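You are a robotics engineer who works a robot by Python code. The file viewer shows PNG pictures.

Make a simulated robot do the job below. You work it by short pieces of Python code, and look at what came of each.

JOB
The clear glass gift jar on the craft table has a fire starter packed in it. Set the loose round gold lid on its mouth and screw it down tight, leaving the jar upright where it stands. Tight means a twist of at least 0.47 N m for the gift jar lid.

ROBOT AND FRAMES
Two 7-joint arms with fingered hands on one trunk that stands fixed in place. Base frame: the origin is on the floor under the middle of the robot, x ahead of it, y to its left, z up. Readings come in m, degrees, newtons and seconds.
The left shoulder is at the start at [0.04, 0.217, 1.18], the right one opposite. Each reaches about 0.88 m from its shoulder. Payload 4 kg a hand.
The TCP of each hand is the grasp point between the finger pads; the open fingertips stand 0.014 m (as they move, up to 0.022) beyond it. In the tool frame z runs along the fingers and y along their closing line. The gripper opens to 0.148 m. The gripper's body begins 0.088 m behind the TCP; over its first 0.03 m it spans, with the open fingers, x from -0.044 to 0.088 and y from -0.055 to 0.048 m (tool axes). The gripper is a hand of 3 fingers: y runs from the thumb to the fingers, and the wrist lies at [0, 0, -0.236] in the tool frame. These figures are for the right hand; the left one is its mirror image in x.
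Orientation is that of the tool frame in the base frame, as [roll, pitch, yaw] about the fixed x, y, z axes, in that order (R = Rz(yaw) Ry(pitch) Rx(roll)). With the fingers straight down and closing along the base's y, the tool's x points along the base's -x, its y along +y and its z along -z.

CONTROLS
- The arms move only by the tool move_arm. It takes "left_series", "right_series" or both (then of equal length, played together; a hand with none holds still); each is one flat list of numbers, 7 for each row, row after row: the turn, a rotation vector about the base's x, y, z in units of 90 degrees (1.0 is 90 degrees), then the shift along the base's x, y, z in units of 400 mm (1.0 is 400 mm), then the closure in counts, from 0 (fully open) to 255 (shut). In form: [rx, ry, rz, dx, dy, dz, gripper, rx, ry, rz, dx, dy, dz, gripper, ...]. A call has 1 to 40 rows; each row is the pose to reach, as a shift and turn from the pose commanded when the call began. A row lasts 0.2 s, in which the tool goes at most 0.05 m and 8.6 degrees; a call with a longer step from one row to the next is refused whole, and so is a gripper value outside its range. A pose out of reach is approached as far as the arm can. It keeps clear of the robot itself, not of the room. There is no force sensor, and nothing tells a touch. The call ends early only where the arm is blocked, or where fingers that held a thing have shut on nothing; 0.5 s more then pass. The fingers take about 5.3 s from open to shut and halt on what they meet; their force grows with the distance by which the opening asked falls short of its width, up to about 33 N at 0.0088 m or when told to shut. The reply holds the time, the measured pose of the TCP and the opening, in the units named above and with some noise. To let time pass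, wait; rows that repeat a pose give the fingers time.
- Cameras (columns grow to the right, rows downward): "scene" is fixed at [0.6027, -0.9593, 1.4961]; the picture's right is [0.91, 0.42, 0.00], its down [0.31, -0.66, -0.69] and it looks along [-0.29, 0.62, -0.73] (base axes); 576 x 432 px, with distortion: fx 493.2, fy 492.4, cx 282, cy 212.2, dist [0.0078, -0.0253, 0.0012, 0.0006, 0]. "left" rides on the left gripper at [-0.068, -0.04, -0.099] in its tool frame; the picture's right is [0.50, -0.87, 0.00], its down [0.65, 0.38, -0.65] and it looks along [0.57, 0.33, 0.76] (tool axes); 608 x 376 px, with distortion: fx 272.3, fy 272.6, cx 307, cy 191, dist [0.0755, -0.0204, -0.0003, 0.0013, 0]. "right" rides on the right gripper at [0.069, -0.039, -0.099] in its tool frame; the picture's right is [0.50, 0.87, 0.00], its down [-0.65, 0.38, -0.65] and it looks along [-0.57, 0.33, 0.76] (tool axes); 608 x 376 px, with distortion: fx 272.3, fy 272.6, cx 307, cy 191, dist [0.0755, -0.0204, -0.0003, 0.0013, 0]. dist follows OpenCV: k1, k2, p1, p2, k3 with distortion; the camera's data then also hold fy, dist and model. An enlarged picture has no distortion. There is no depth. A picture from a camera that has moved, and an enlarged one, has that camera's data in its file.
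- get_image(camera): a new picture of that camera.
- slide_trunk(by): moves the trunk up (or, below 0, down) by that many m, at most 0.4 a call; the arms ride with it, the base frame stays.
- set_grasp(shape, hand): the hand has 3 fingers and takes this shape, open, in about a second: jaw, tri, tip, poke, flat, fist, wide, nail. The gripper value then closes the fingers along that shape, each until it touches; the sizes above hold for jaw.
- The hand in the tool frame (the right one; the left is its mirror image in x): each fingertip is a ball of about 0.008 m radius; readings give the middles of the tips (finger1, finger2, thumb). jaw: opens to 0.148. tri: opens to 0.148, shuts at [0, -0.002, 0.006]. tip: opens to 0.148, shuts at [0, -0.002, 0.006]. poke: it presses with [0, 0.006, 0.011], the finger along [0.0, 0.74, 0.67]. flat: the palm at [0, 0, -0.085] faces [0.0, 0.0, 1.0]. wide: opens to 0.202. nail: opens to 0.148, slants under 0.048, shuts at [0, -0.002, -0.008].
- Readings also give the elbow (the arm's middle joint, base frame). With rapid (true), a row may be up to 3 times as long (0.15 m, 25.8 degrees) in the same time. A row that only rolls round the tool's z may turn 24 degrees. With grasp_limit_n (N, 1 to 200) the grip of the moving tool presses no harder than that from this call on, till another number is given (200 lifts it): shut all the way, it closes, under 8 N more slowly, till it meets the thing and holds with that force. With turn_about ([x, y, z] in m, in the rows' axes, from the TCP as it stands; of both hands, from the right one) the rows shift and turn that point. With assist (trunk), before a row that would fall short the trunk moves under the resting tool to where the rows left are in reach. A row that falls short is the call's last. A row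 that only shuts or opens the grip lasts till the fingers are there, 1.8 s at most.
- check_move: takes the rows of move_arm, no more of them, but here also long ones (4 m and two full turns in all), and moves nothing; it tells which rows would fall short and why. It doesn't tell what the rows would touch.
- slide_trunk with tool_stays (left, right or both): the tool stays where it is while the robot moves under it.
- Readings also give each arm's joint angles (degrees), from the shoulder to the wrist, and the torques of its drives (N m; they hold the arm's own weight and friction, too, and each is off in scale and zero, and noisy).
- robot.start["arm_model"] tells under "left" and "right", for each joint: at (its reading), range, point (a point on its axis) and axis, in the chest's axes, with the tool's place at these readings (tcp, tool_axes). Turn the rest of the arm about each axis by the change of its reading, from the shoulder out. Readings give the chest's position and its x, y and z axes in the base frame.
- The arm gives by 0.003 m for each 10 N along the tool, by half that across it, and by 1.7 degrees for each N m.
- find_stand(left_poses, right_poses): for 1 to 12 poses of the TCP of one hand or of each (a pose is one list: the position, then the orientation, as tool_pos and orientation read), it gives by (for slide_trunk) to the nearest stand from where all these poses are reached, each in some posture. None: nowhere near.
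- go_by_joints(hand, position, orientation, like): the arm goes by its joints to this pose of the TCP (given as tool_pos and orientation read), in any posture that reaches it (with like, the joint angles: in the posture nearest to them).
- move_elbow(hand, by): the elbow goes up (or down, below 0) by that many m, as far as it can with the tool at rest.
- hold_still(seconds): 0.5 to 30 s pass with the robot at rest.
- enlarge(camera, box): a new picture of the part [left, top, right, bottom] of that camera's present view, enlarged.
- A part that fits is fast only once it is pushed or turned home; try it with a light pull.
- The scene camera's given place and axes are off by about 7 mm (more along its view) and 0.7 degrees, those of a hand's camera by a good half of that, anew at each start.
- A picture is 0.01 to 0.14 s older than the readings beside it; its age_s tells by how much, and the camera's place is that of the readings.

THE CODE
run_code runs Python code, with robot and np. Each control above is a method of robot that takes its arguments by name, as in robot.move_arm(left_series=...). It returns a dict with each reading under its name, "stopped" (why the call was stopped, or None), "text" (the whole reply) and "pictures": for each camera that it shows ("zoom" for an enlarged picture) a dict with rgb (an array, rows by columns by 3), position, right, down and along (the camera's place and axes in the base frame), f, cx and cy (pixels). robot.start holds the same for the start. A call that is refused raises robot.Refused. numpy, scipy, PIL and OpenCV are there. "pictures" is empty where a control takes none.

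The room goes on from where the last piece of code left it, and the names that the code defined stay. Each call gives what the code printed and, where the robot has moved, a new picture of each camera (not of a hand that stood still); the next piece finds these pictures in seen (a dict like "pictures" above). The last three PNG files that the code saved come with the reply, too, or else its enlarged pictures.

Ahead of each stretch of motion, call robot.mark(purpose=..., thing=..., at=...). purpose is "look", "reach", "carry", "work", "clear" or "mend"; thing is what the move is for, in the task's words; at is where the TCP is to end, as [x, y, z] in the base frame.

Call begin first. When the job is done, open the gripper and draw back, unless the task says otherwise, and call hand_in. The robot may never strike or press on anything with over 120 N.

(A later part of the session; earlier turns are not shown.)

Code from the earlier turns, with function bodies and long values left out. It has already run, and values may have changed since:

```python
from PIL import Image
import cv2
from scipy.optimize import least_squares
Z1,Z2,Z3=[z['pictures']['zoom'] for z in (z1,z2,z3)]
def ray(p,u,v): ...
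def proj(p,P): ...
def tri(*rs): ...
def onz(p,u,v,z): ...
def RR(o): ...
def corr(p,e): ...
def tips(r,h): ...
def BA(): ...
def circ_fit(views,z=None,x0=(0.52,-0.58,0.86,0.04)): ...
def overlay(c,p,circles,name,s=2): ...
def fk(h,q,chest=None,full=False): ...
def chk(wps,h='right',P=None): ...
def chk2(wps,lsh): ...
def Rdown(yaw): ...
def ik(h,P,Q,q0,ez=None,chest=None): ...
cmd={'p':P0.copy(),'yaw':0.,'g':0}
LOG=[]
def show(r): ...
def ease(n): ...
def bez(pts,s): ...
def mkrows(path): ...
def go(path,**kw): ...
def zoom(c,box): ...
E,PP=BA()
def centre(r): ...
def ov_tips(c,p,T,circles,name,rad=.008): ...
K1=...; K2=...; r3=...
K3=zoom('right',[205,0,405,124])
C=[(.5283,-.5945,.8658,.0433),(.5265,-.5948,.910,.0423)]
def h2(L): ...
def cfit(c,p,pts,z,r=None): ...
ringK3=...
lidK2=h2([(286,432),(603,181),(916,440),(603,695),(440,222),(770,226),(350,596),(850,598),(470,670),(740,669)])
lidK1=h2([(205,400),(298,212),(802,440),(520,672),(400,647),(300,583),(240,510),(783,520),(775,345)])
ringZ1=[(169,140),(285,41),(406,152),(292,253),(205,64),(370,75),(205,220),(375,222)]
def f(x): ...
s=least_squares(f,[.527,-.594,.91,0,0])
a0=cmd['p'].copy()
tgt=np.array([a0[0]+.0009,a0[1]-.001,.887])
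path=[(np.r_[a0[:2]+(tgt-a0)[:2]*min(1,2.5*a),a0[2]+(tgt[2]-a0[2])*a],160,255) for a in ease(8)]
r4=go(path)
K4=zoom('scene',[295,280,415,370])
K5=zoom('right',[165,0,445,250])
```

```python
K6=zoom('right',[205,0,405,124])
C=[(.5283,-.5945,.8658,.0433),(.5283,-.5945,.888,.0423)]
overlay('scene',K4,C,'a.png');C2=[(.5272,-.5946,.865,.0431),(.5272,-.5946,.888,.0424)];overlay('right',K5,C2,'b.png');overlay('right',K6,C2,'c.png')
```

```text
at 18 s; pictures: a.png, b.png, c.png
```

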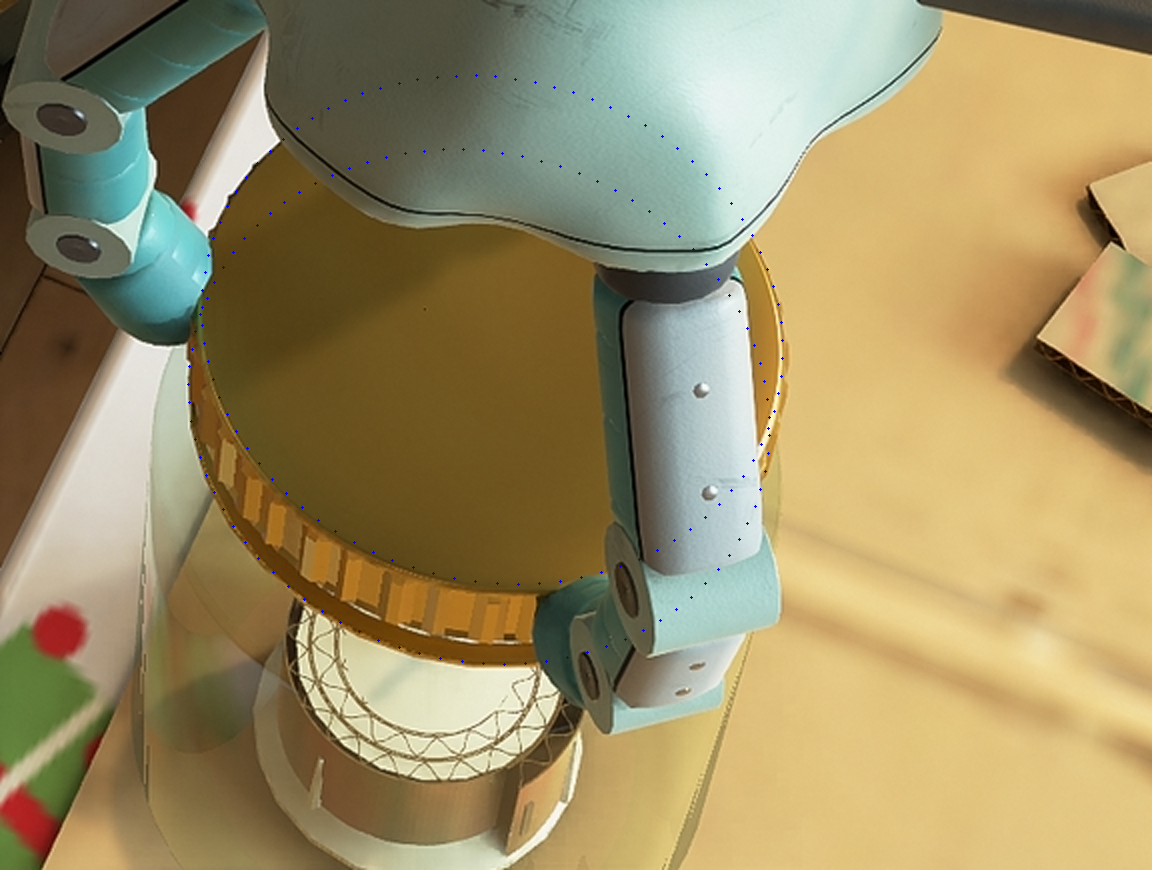

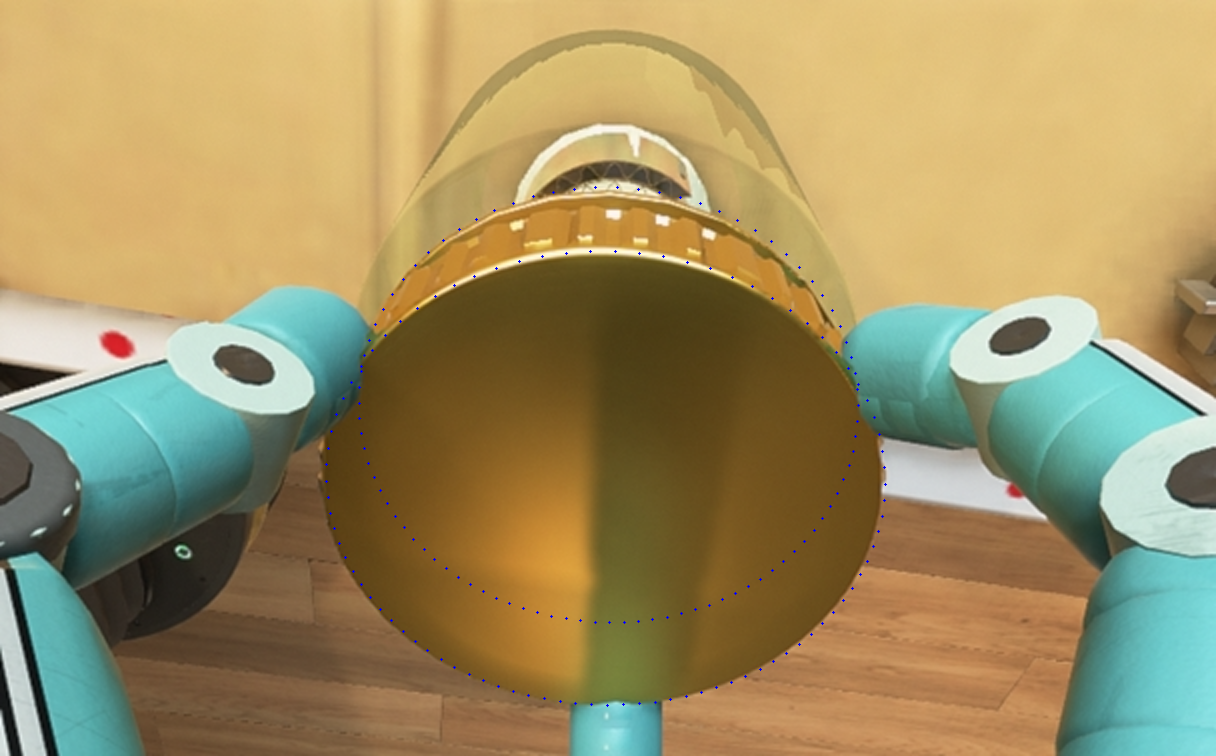

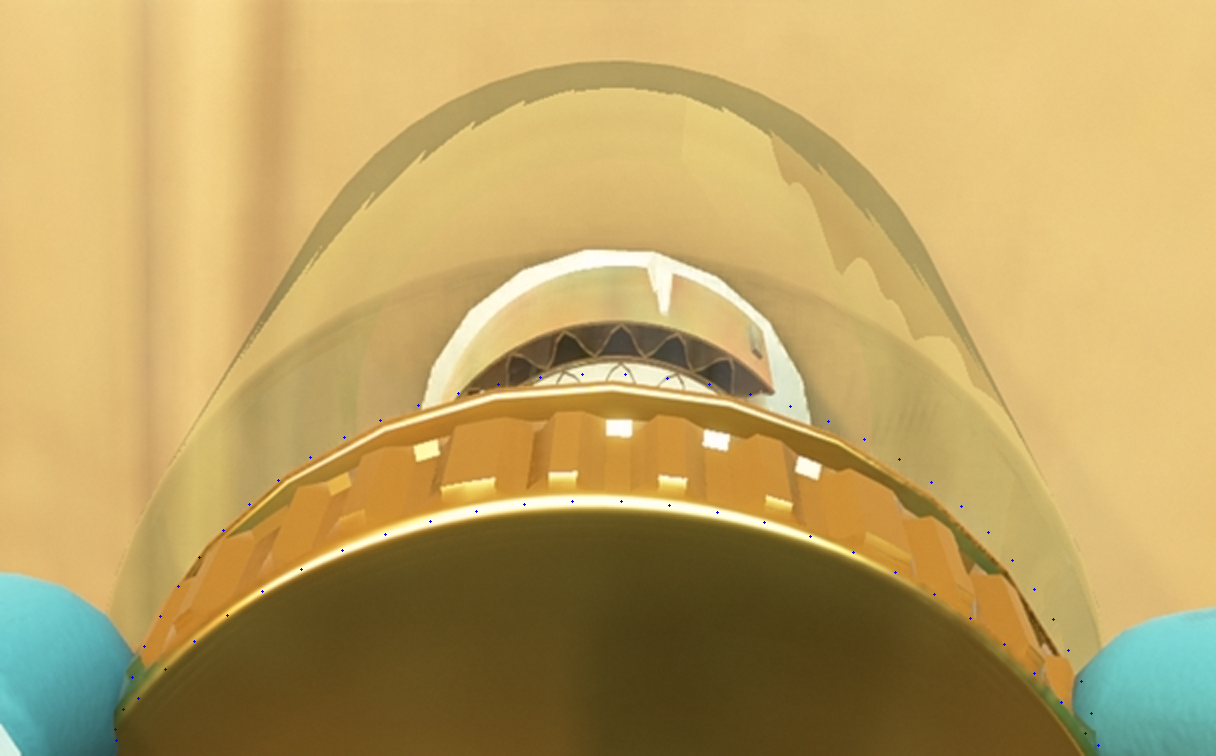

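```python
OFF=np.array([-.0014,.0028]);CEN=cmd['p'][:2]+OFF
def tcp_at(yaw,z):
    a=np.radians(yaw-160);R2=np.array([[np.cos(a),-np.sin(a)],[np.sin(a),np.cos(a)]])
    return np.r_[CEN-R2@OFF,z]
def screw(dyaw,z,step=8.,n=None):
    n=n or int(np.ceil(abs(dyaw)/step));y0=cmd['yaw'];z0=cmd['p'][2]
    path=[(tcp_at(y0-dyaw*a,z0+(z-z0)*a),y0-dyaw*a,255) for a in np.arange(1,n+1)/n]
    robot.mark(purpose='work',thing='gold lid',at=path[-1][0].tolist())
    r=go(path);print('turned',160-cmd['yaw'],'cmd',cmd['p'],'centre',centre(r));return r
JB=[295,300,415,390]
J0=zoom('scene',JB)
r5=screw(32,.8855)
J1=zoom('scene',JB)
Image.fromarray(np.hstack([J0['rgb'],J1['rgb']])).save('a.png')
```

```text
stopped None t 19.3
  tool_pos [0.5275, -0.5975, 0.8873]
  orientation [-179.7, 0.1, -51.6]
  grip_width 0.0785
  fingertips [[0.0389, 0.0239, 0.005], [-0.0417, 0.0248, 0.0056], [-0.0006, -0.048, 0.0052]]
  joint angles [80.0, 18.8, 82.5, 45.2, 68.8, 110.7, -137.6]
  joint torques [11.94, 0.49, -5.39, 0.06, -0.02, -0.01, 0.11]
  elbow [0.3703, -0.3616, 1.1316]
  chest [0.0054, -0.0009, 1.1835]
turned 32.0 cmd [ 0.5285 -0.597   0.8855] centre [-0.0017 -0.0006  0.0474]
at 19 s; pictures: scene, right, a.png
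```

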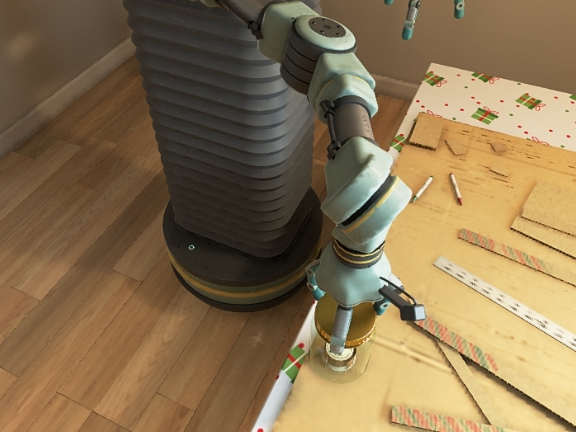

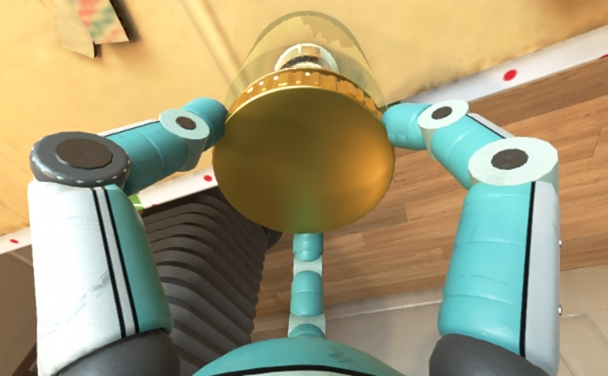

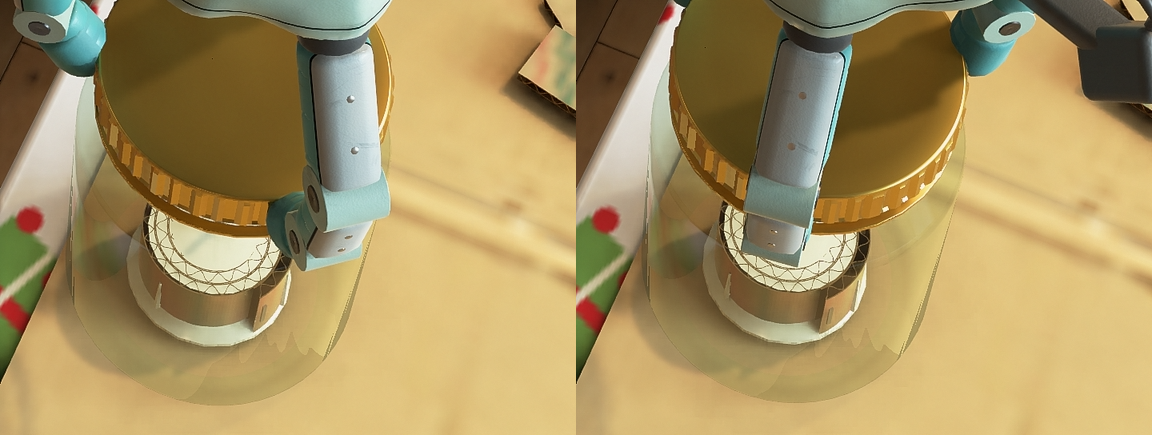

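```python
def screw(dyaw,z,press=0.,step=8.,npress=2):
    n=int(np.ceil(abs(dyaw)/step));y0=cmd['yaw'];z0=cmd['p'][2]
    path=[(tcp_at(y0,z0-press*a),y0,255) for a in np.arange(1,npress+1)/npress] if press else []
    z0-=press
    path+=[(tcp_at(y0-dyaw*a,z0+(z-z0)*a),y0-dyaw*a,255) for a in np.arange(1,n+1)/n]
    robot.mark(purpose='work',thing='gold lid',at=path[-1][0].tolist())
    r=go(path);print('turned',160-cmd['yaw'],'cmd',cmd['p'],'centre',centre(r),'press N ~',round((15.2-r['right_joint torques'][0])/.49,1));return r
r6=screw(72,.8805,press=.004)
J2=zoom('scene',JB)
Image.fromarray(np.hstack([J1['rgb'],J2['rgb']])).save('a.png')
```

```text
stopped None t 22.1
  tool_pos [0.5237, -0.598, 0.8869]
  orientation [-179.8, 0.0, -124.0]
  grip_width 0.0784
  fingertips [[0.0389, 0.0239, 0.005], [-0.0417, 0.0248, 0.0056], [-0.0008, -0.0466, 0.0053]]
  joint angles [77.1, 18.4, 76.6, 47.3, 73.1, 114.9, -67.7]
  joint torques [9.52, -0.99, -3.36, -0.26, 0.25, 0.35, 0.1]
  elbow [0.3671, -0.3596, 1.1148]
  chest [0.0038, -0.0006, 1.1835]
turned 104.0 cmd [ 0.5257 -0.5946  0.8805] centre [-0.0017  0.0003  0.0469] press N ~ 11.6
at 22 s; pictures: scene, right, a.png
```

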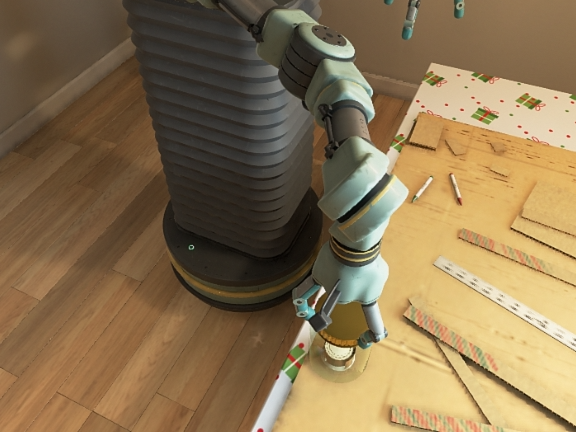

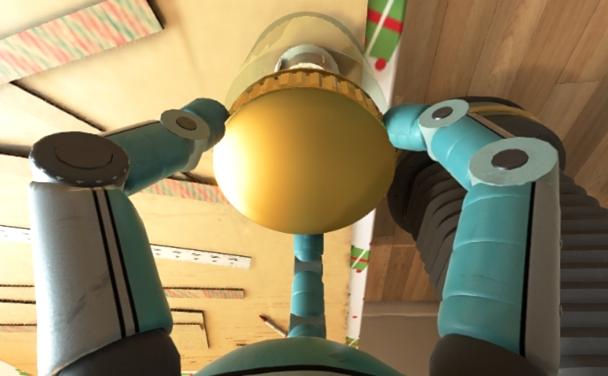

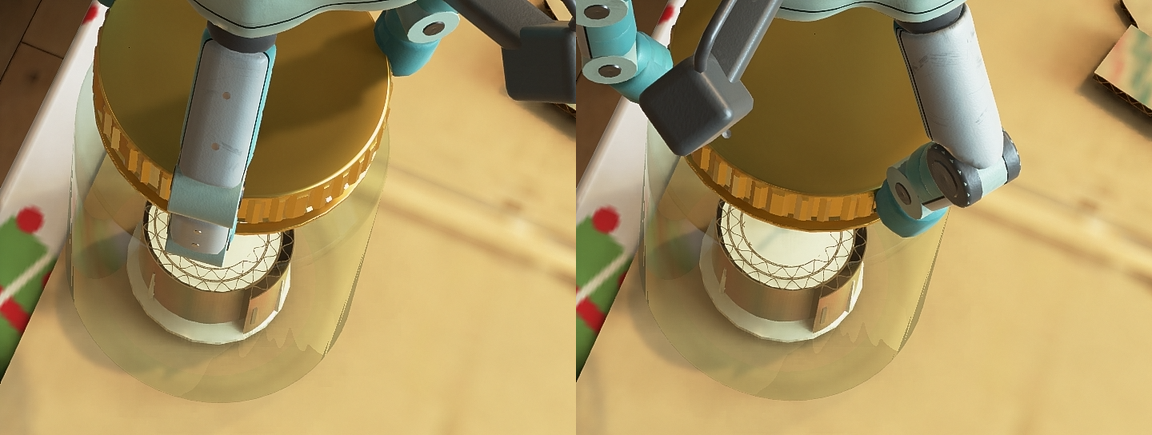

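```python
OFF=np.array([-.0012,.0013]);CEN=np.zeros(2);CEN=cmd['p'][:2]-tcp_at(cmd['yaw'],0)[:2]
r7=screw(112,.876,press=.003,npress=1)
J3=zoom('scene',JB);K7=zoom('right',[205,0,405,124])
Image.fromarray(np.hstack([J2['rgb'],J3['rgb']])).save('a.png')
Image.fromarray(np.hstack([K6['rgb'],K7['rgb']])).save('b.png')
def wrench(r,ref=r3):
    P,Q,pts,ax=fk('right',r['right_joint angles'],r,True)
    J=np.hstack([np.cross(ax,P-pts),ax]);d=np.array(r['right_joint torques'])-np.array(ref['right_joint torques'])
    w=1/np.array([.8,.8,.5,.5,.15,.15,.02])
    A=np.vstack([J*w[:,None],np.diag([1/10,1/10,0,1/1.,1/1.,0])])
    return np.linalg.lstsq(A,np.r_[d*w,np.zeros(6)],rcond=None)[0].round(2)
for r in(r4,r5,r6,r7): print(wrench(r))
```

```text
stopped None t 25.5
  tool_pos [0.5247, -0.5922, 0.8842]
  orientation [-179.8, 0.3, 124.4]
  grip_width 0.0783
  fingertips [[0.0395, 0.0222, 0.0054], [-0.0411, 0.0263, 0.0047], [0.0002, -0.0477, 0.0049]]
  joint angles [73.7, 19.0, 69.1, 46.9, 78.4, 120.1, 43.6]
  joint torques [8.31, -0.18, -2.81, -0.79, 0.46, 0.0, 0.18]
  elbow [0.3628, -0.362, 1.0992]
  chest [0.0035, 0.0006, 1.1834]
turned 216.0 cmd [ 0.5271 -0.592   0.876 ] centre [-0.0021 -0.0004  0.0473] press N ~ 14.1
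[ 1.   -1.68 -5.17  0.16 -0.06 -0.02]
[-1.66 -1.12 -6.65  0.21 -0.3  -0.09]
[ -3.92   1.2  -12.22   0.09  -0.94  -0.07]
[ -2.46  -2.43 -16.13   0.36  -1.16  -0.15]
at 25 s; pictures: scene, right, a.png, b.png
```

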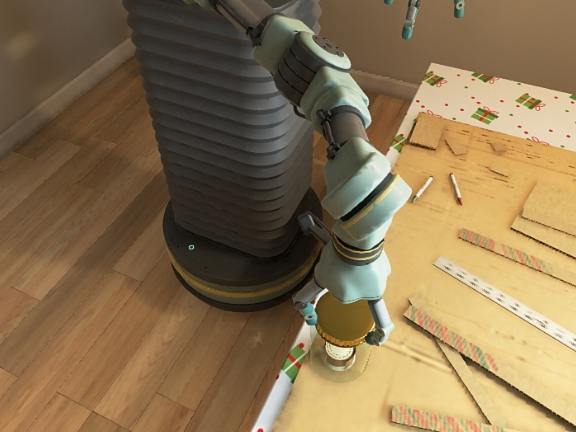

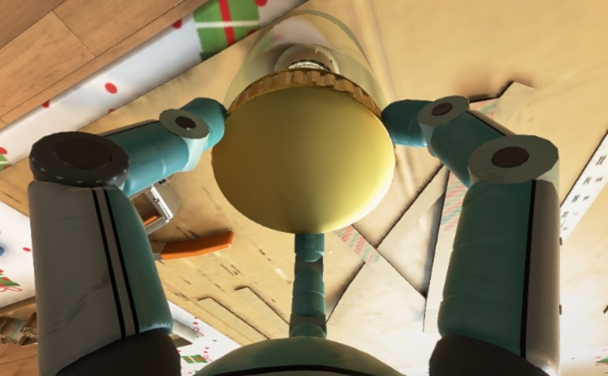

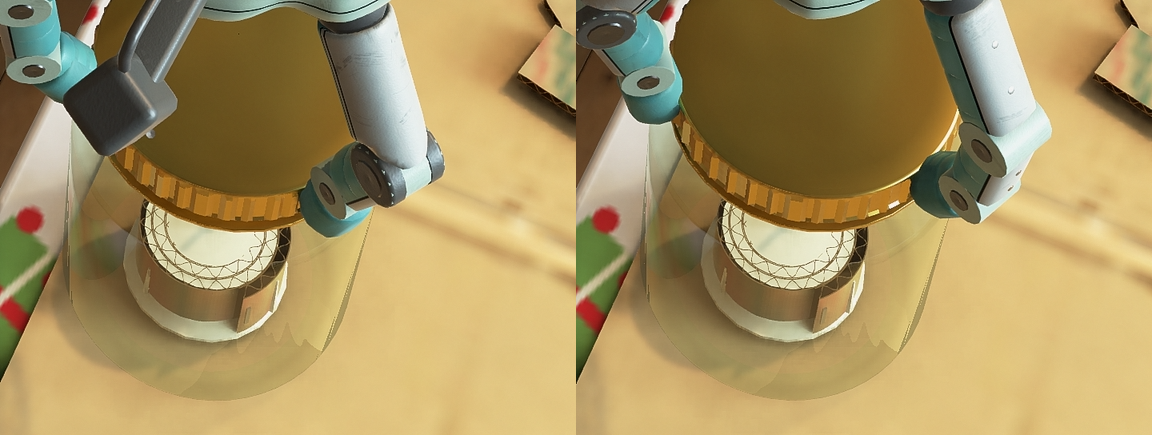

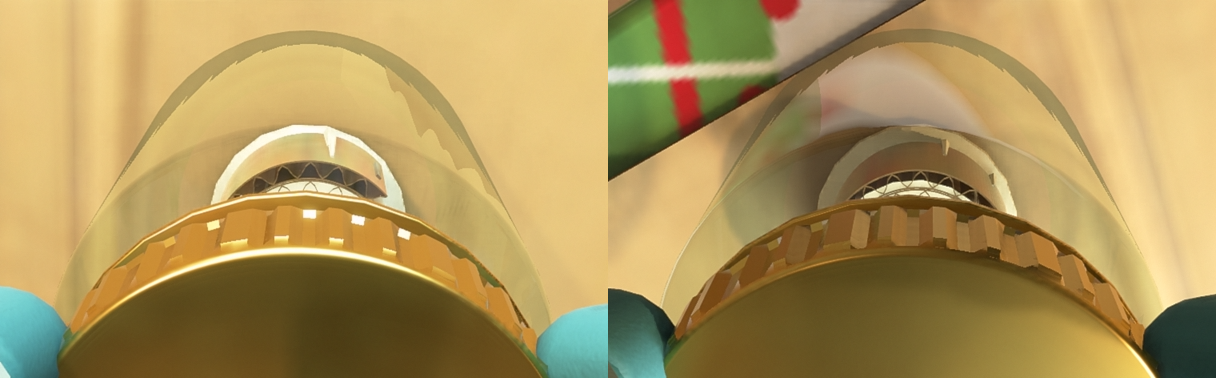

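```python
CEN=CEN+[.0005,-.0003]
r8=screw(40,.8675,press=.008,npress=3)
J4=zoom('scene',JB);K8=zoom('right',[165,0,445,250])
Image.fromarray(np.hstack([J3['rgb'],J4['rgb']])).save('a.png')
Image.fromarray(np.hstack([K5['rgb'],K8['rgb']])).save('b.png')
print(wrench(r8))
```

```text
stopped None t 27.6
  tool_pos [0.5288, -0.5937, 0.8838]
  orientation [179.7, 0.2, 84.0]
  grip_width 0.0784
  fingertips [[0.0402, 0.0221, 0.0051], [-0.0403, 0.0259, 0.0053], [0.0002, -0.0477, 0.0049]]
  joint angles [73.2, 20.3, 67.3, 44.5, 80.8, 120.2, 85.6]
  joint torques [2.8, -1.05, 0.35, -1.88, 0.12, -0.16, 0.11]
  elbow [0.3615, -0.3685, 1.0995]
  chest [0.0023, 0.0025, 1.1826]
turned 256.0 cmd [ 0.5288 -0.5926  0.8675] centre [-0.0012 -0.0005  0.0472] press N ~ 25.3
[ -5.71  -2.57 -28.1    0.38  -1.65  -0.08]
at 28 s; pictures: scene, right, a.png, b.png
```

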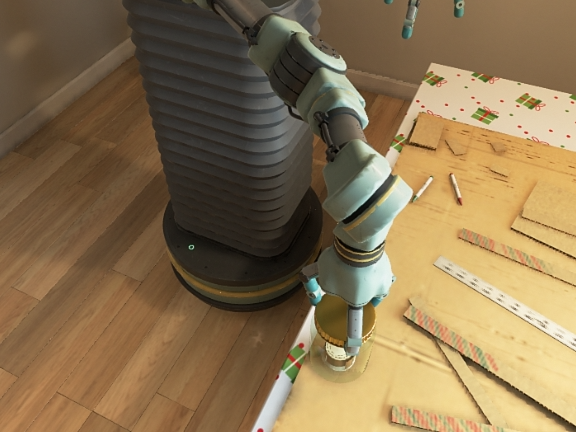

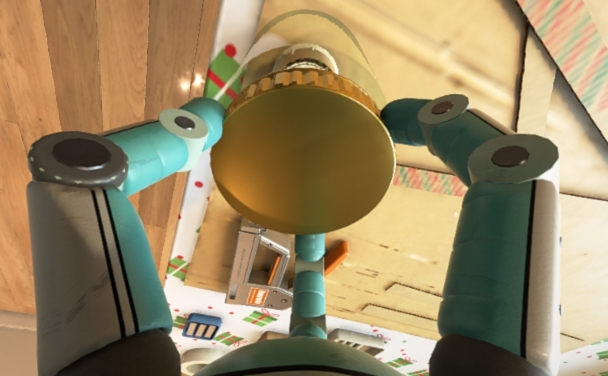

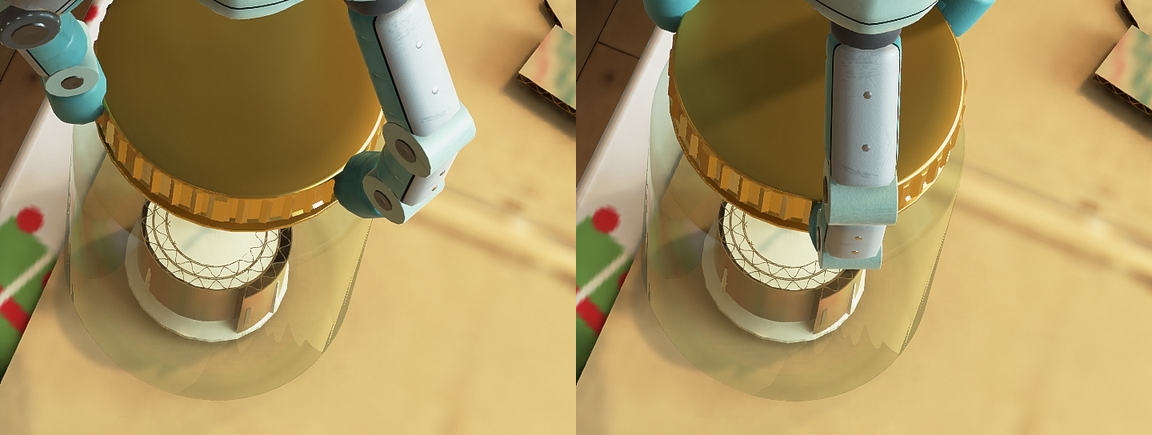

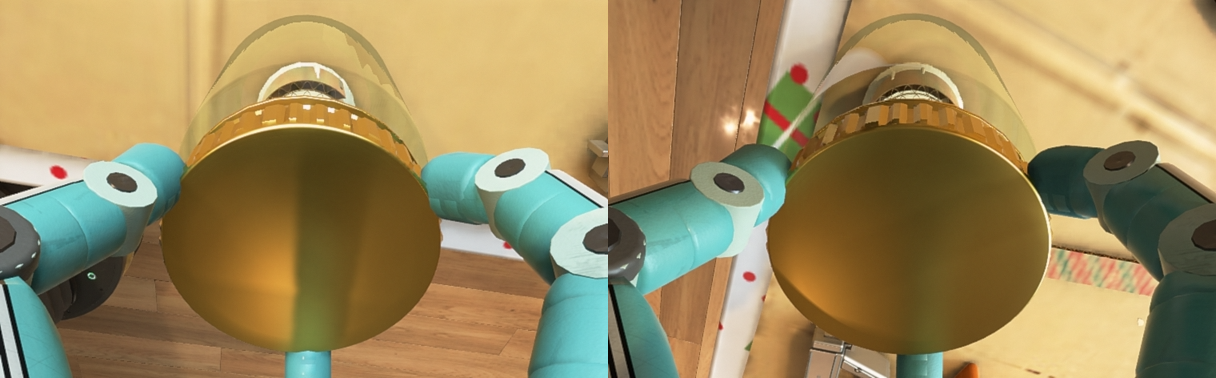

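```python
for i in range(3):
    r9=screw(24,cmd['p'][2]-.0008);w=wrench(r9);print(w)
    if r9['stopped'] or abs(w[5])>.25: break
J5=zoom('scene',JB);K9=zoom('right',[165,0,445,250])
Image.fromarray(np.hstack([J4['rgb'],J5['rgb']])).save('a.png')
Image.fromarray(np.hstack([K8['rgb'],K9['rgb']])).save('b.png')
print([l for l in r9['text'].split('\n') if 'allow' in l])
```

```text
stopped None t 28.6
  tool_pos [0.5293, -0.5934, 0.8828]
  orientation [179.6, 0.1, 60.7]
  grip_width 0.0781
  fingertips [[0.0423, 0.0194, 0.0049], [-0.0366, 0.0277, 0.0039], [0.0002, -0.0477, 0.0049]]
  joint angles [72.8, 20.5, 66.5, 44.0, 82.0, 120.1, 109.5]
  joint torques [3.71, -0.29, -0.18, -1.87, 0.21, -0.37, 0.56]
  elbow [0.3633, -0.3705, 1.0968]
  chest [0.0023, 0.0028, 1.1826]
turned 280.0 cmd [ 0.5293 -0.5931  0.8667] centre [ 0.0003 -0.001   0.0467] press N ~ 23.4
[ -1.87  -5.28 -27.88   0.41  -1.3   -0.53]
["right joints allow a turn about the tool's z of: [60.0, -290.0]"]
at 29 s; pictures: scene, right, a.png, b.png
```

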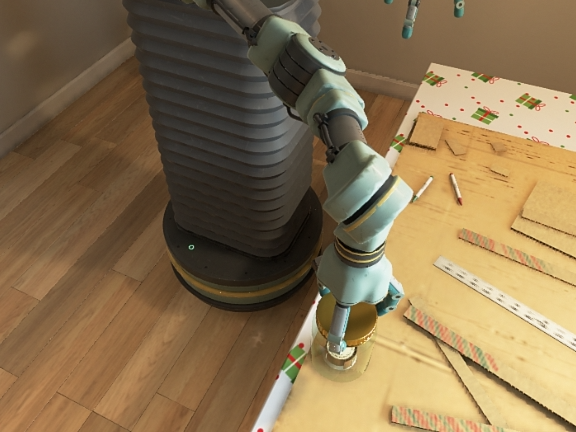

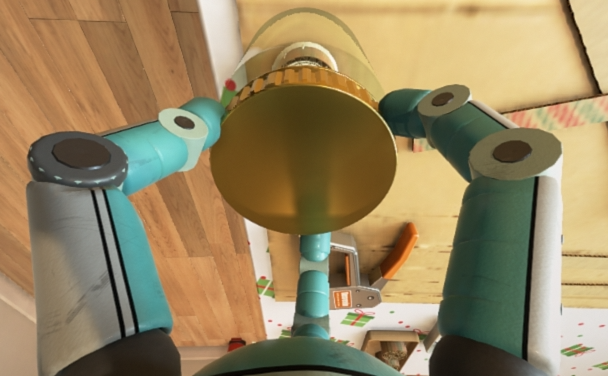

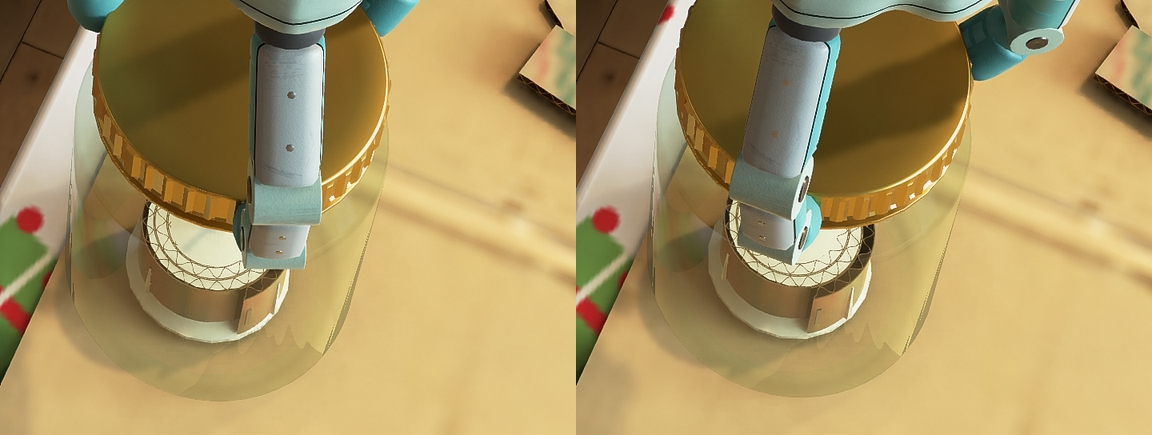

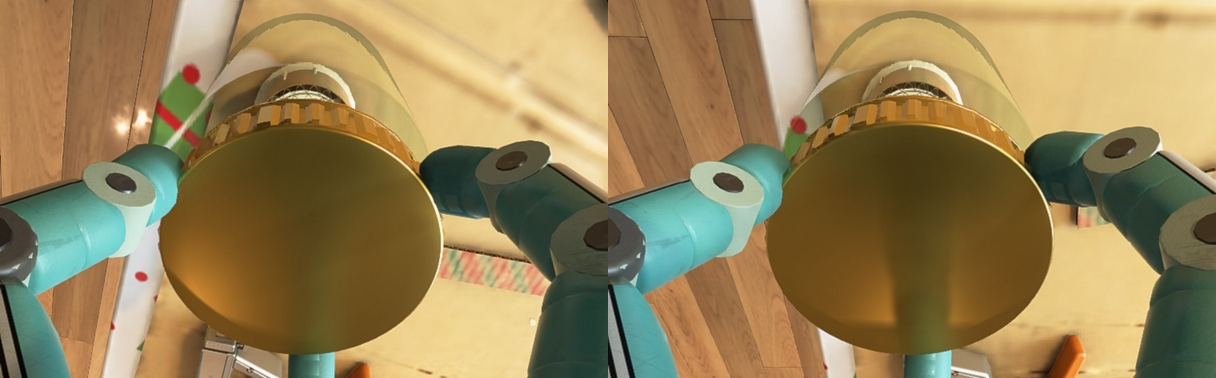

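```python
def topview(p,z,c=(.528,-.594),half=.035,N=560):
    q=corr(p,E['scene']);g=np.linspace(-half,half,N);X,Y=np.meshgrid(g+c[0],-g+c[1])
    uv=proj(q,np.stack([X.ravel(),Y.ravel(),np.full(N*N,z)],1)).astype(np.float32)
    return cv2.remap(p['rgb'],uv[:,0].reshape(N,N),uv[:,1].reshape(N,N),cv2.INTER_CUBIC)
def jar_rot(p,ref=Z1):
    A=cv2.cvtColor(topview(ref,.784),cv2.COLOR_RGB2GRAY).astype(np.float32);B=cv2.cvtColor(topview(p,.784),cv2.COLOR_RGB2GRAY).astype(np.float32)
    hp=lambda I:cv2.GaussianBlur(I,(0,0),1.5)-cv2.GaussianBlur(I,(0,0),8)
    A,B=hp(A),hp(B);yy,xx=np.mgrid[:560,:560];A=A*(np.hypot(xx-288,yy-278)<195);best=[]
    for a in np.arange(-45,5,.5):
        W=cv2.warpAffine(A,cv2.getRotationMatrix2D((288,278),a,1),(560,560))[50:510,50:510]
        m=cv2.matchTemplate(B,W,cv2.TM_CCORR_NORMED);_,v,_,l=cv2.minMaxLoc(m);best.append((round(v,3),float(a),(l[0]-50)/8,-(l[1]-50)/8))
    return max(best)
for p in(J0,J1,J2,J3,J4,J5): print(jar_rot(p))
Image.fromarray(np.hstack([topview(Z1,.784),topview(J5,.784)])).save('a.png')
```

```text
(0.627, 0.0, -0.25, -0.5)
(0.447, -8.0, -0.625, 0.125)
(0.511, -10.5, -1.75, 0.375)
(0.495, -11.5, -1.375, 0.625)
(0.459, -12.0, -1.0, 0.375)
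(0.359, -20.5, 0.375, 2.25)
at 29 s; pictures: a.png
```

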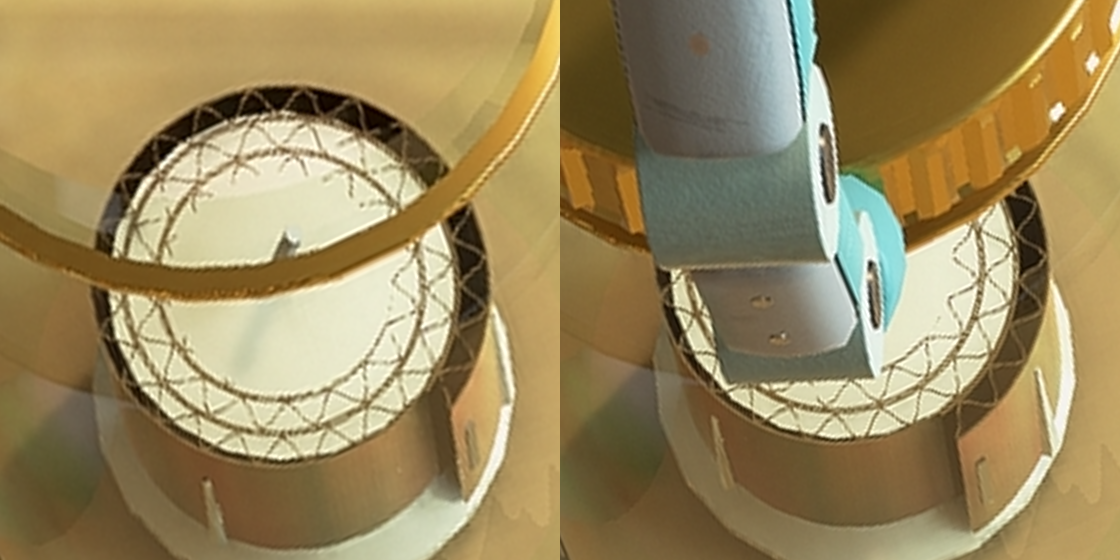

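```python
r10=screw(6,cmd['p'][2]-.008,press=.008,npress=3,step=2.);print(wrench(r10))
J6=zoom('scene',JB);K10=zoom('right',[165,0,445,250]);print(jar_rot(J6))
Image.fromarray(np.hstack([J5['rgb'],J6['rgb']])).save('a.png')
Image.fromarray(np.hstack([K9['rgb'],K10['rgb']])).save('b.png')
```

```text
stopped None t 30.2
  tool_pos [0.5299, -0.5941, 0.8787]
  orientation [179.1, 0.0, 54.8]
  grip_width 0.0778
  fingertips [[0.0444, 0.015, 0.0043], [-0.0358, 0.0305, 0.0032], [0.0002, -0.0477, 0.0049]]
  joint angles [72.2, 20.3, 66.7, 44.5, 83.1, 119.2, 115.8]
  joint torques [0.8, -1.61, 1.5, -2.41, 0.29, -0.2, 0.64]
  elbow [0.3612, -0.3702, 1.094]
  chest [0.0006, 0.0023, 1.1837]
turned 286.0 cmd [ 0.5294 -0.5932  0.8587] centre [-0.0002 -0.0005  0.0472] press N ~ 29.4
[ -3.35  -4.02 -34.13   0.26  -1.75  -0.6 ]
(0.231, -21.0, 0.5, 2.25)
at 30 s; pictures: scene, right, a.png, b.png
```

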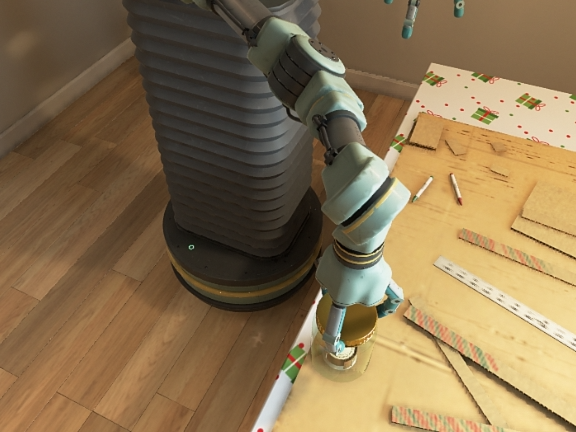

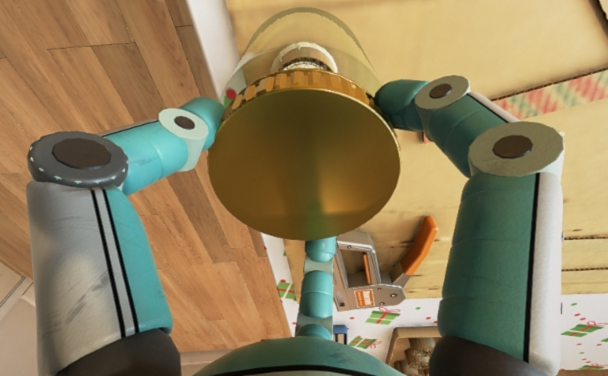

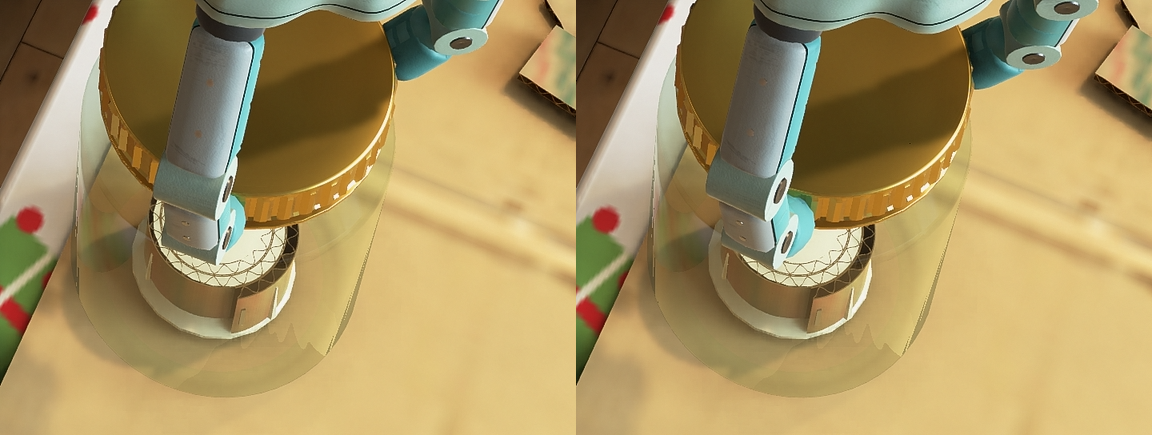

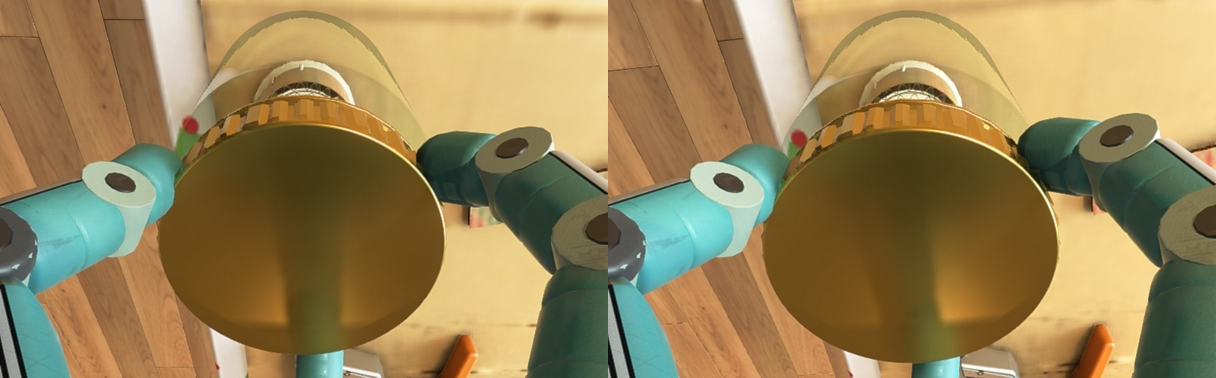

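```python
def unwrap(p,c,cx,cy,z0,z1,r=.0435,a0=-170,a1=10):
    q=corr(p,E[c]);A,Z=np.meshgrid(np.radians(np.linspace(a0,a1,1081)),np.linspace(z1,z0,int((z1-z0)*5000)+1))
    uv=proj(q,np.stack([cx+r*np.cos(A).ravel(),cy+r*np.sin(A).ravel(),Z.ravel()],1)).astype(np.float32)
    return cv2.remap(p['rgb'],uv[:,0].reshape(A.shape),uv[:,1].reshape(A.shape),cv2.INTER_CUBIC)
sh=[(-.25,-.5),(-.625,.125),(-1.75,.375),(-1.375,.625),(-1,.375),(.375,2.25),(.5,2.25)]
U=[unwrap(p,'scene',.5283+a/1000,-.5945+b/1000,.862,.892) for p,(a,b) in zip((J0,J1,J2,J3,J4,J5,J6),sh)]
Image.fromarray(np.vstack(U)).save('a.png')
K11=zoom('right',[205,0,405,124])
V=[cv2.resize(p['rgb'][85:175,170:440],None,fx=4,fy=2.5,interpolation=cv2.INTER_CUBIC) for p in(K5,K8,K9,K10)]
Image.fromarray(np.vstack(V)).save('b.png')
print([r['left_joint torques'][6] for r in LOG])
```

```text
[0.24, 0.14, 0.2, 0.19, 0.25, 0.19, 0.23, 0.15, 0.21, 0.32]
at 30 s; pictures: a.png, b.png
```

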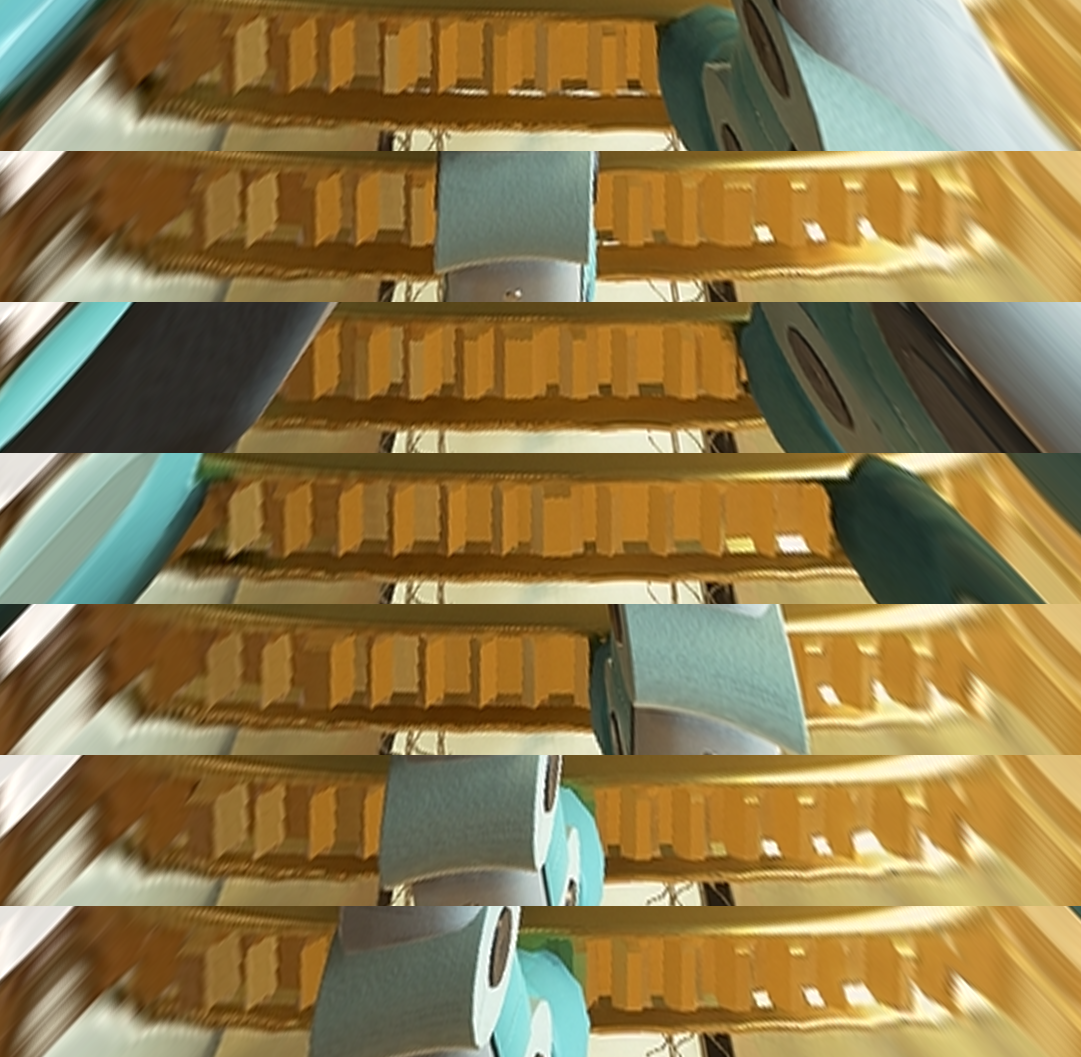

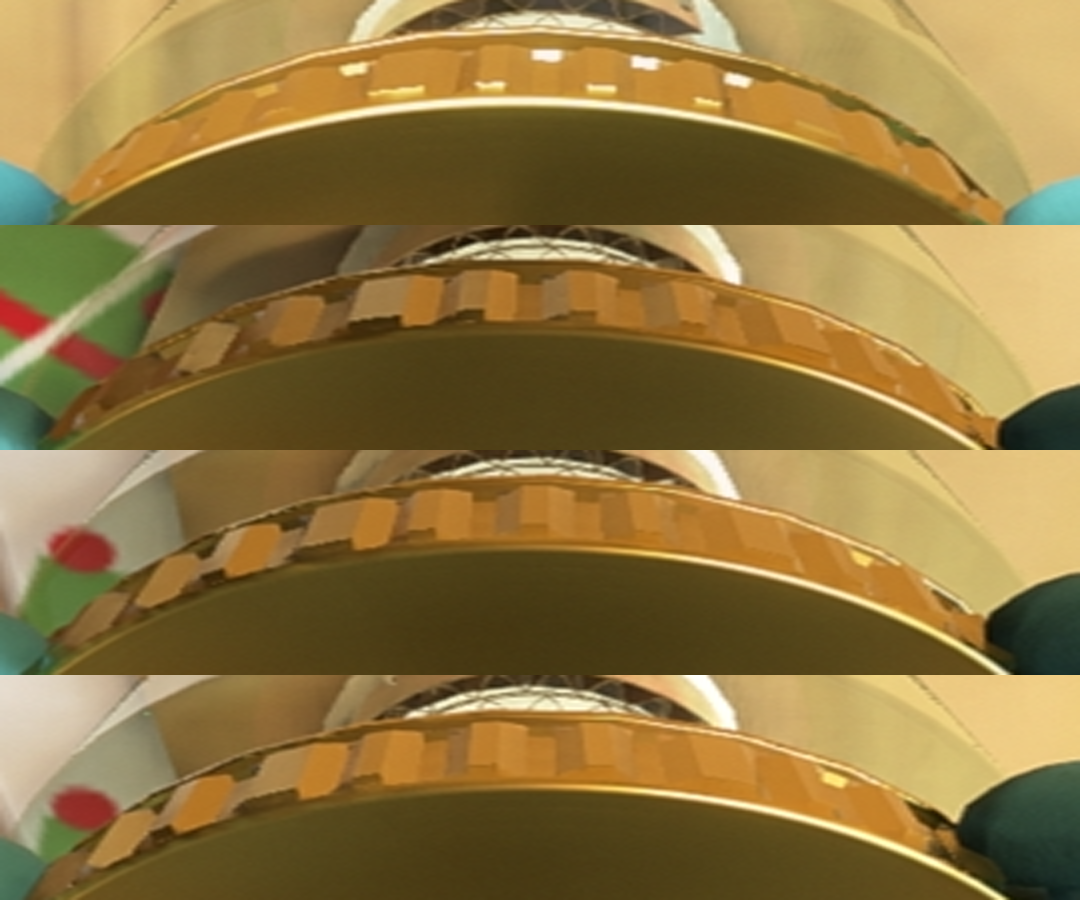

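```python
HS=[]
for i in range(5):
    r=robot.hold_still(seconds=.5);HS.append(r)
    print(r['clock'],r['right_tool_pos'],r['right_orientation'],r['right_joint torques'],r['right_joint angles'][6],r['right_fingertips'],wrench(r))
    if r['right_tool_pos'][2]<.876: break
print(np.mean([r['right_joint torques'][6] for r in HS]))
```

```text
30.7 [0.5299, -0.594, 0.8785] [179.0, 0.0, 54.6] [1.15, -1.29, 1.08, -2.56, 0.2, -0.08, 0.58] 115.9 [[0.0444, 0.015, 0.0043], [-0.0358, 0.0305, 0.0032], [0.0002, -0.0477, 0.0049]] [ -3.49  -3.91 -32.59   0.43  -1.52  -0.54]
31.2 [0.5299, -0.594, 0.8784] [179.0, 0.0, 54.6] [1.23, -1.14, 1.25, -2.46, 0.24, -0.08, 0.54] 115.9 [[0.0444, 0.015, 0.0043], [-0.0358, 0.0305, 0.0032], [0.0002, -0.0477, 0.0049]] [ -3.85  -4.13 -32.6    0.5   -1.64  -0.49]
31.7 [0.5299, -0.594, 0.8784] [179.0, 0.0, 54.6] [1.32, -1.26, 1.27, -2.37, 0.21, -0.08, 0.56] 115.9 [[0.0444, 0.015, 0.0043], [-0.0358, 0.0305, 0.0032], [0.0002, -0.0477, 0.0049]] [ -4.06  -3.82 -32.41   0.43  -1.66  -0.51]
32.2 [0.5299, -0.594, 0.8784] [179.0, 0.0, 54.6] [1.3, -1.13, 1.22, -2.45, 0.22, -0.07, 0.53] 115.9 [[0.0444, 0.015, 0.0043], [-0.0358, 0.0305, 0.0032], [0.0002, -0.0477, 0.0049]] [ -3.96  -4.04 -32.37   0.51  -1.63  -0.48]
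32.8 [0.5299, -0.594, 0.8784] [179.0, 0.0, 54.6] [1.25, -1.25, 1.27, -2.51, 0.22, -0.09, 0.54] 115.9 [[0.0444, 0.015, 0.0043], [-0.0358, 0.0305, 0.0032], [0.0002, -0.0477, 0.0049]] [ -3.75  -4.03 -32.64   0.47  -1.6   -0.49]
0.55
at 33 s; pictures: scene
```

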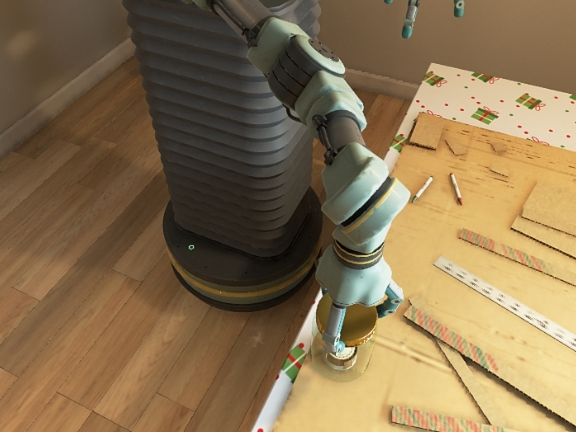

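```python
r11=screw(6,cmd['p'][2]-.003,step=3.);print(wrench(r11))
J7=zoom('scene',JB);K12=zoom('right',[165,0,445,250]);print(jar_rot(J7))
Image.fromarray(np.hstack([J6['rgb'],J7['rgb']])).save('a.png')
Image.fromarray(np.hstack([K10['rgb'],K12['rgb']])).save('b.png')
```

```text
stopped None t 33.5
  tool_pos [0.5296, -0.5927, 0.8754]
  orientation [179.3, -0.2, 48.9]
  grip_width 0.0777
  fingertips [[0.044, 0.0131, 0.005], [-0.034, 0.0315, 0.0027], [0.0002, -0.0477, 0.0049]]
  joint angles [72.1, 20.7, 66.6, 43.5, 83.6, 118.9, 122.2]
  joint torques [0.27, -1.23, 1.75, -2.45, 0.15, -0.15, 0.66]
  elbow [0.3576, -0.3722, 1.0936]
  chest [0.0003, 0.0026, 1.1837]
turned 292.0 cmd [ 0.5295 -0.5934  0.8557] centre [-0.0005 -0.001   0.0467] press N ~ 30.5
[ -4.31  -4.27 -34.79   0.44  -1.77  -0.62]
(0.241, -23.5, 1.25, 2.75)
at 34 s; pictures: scene, right, a.png, b.png
```

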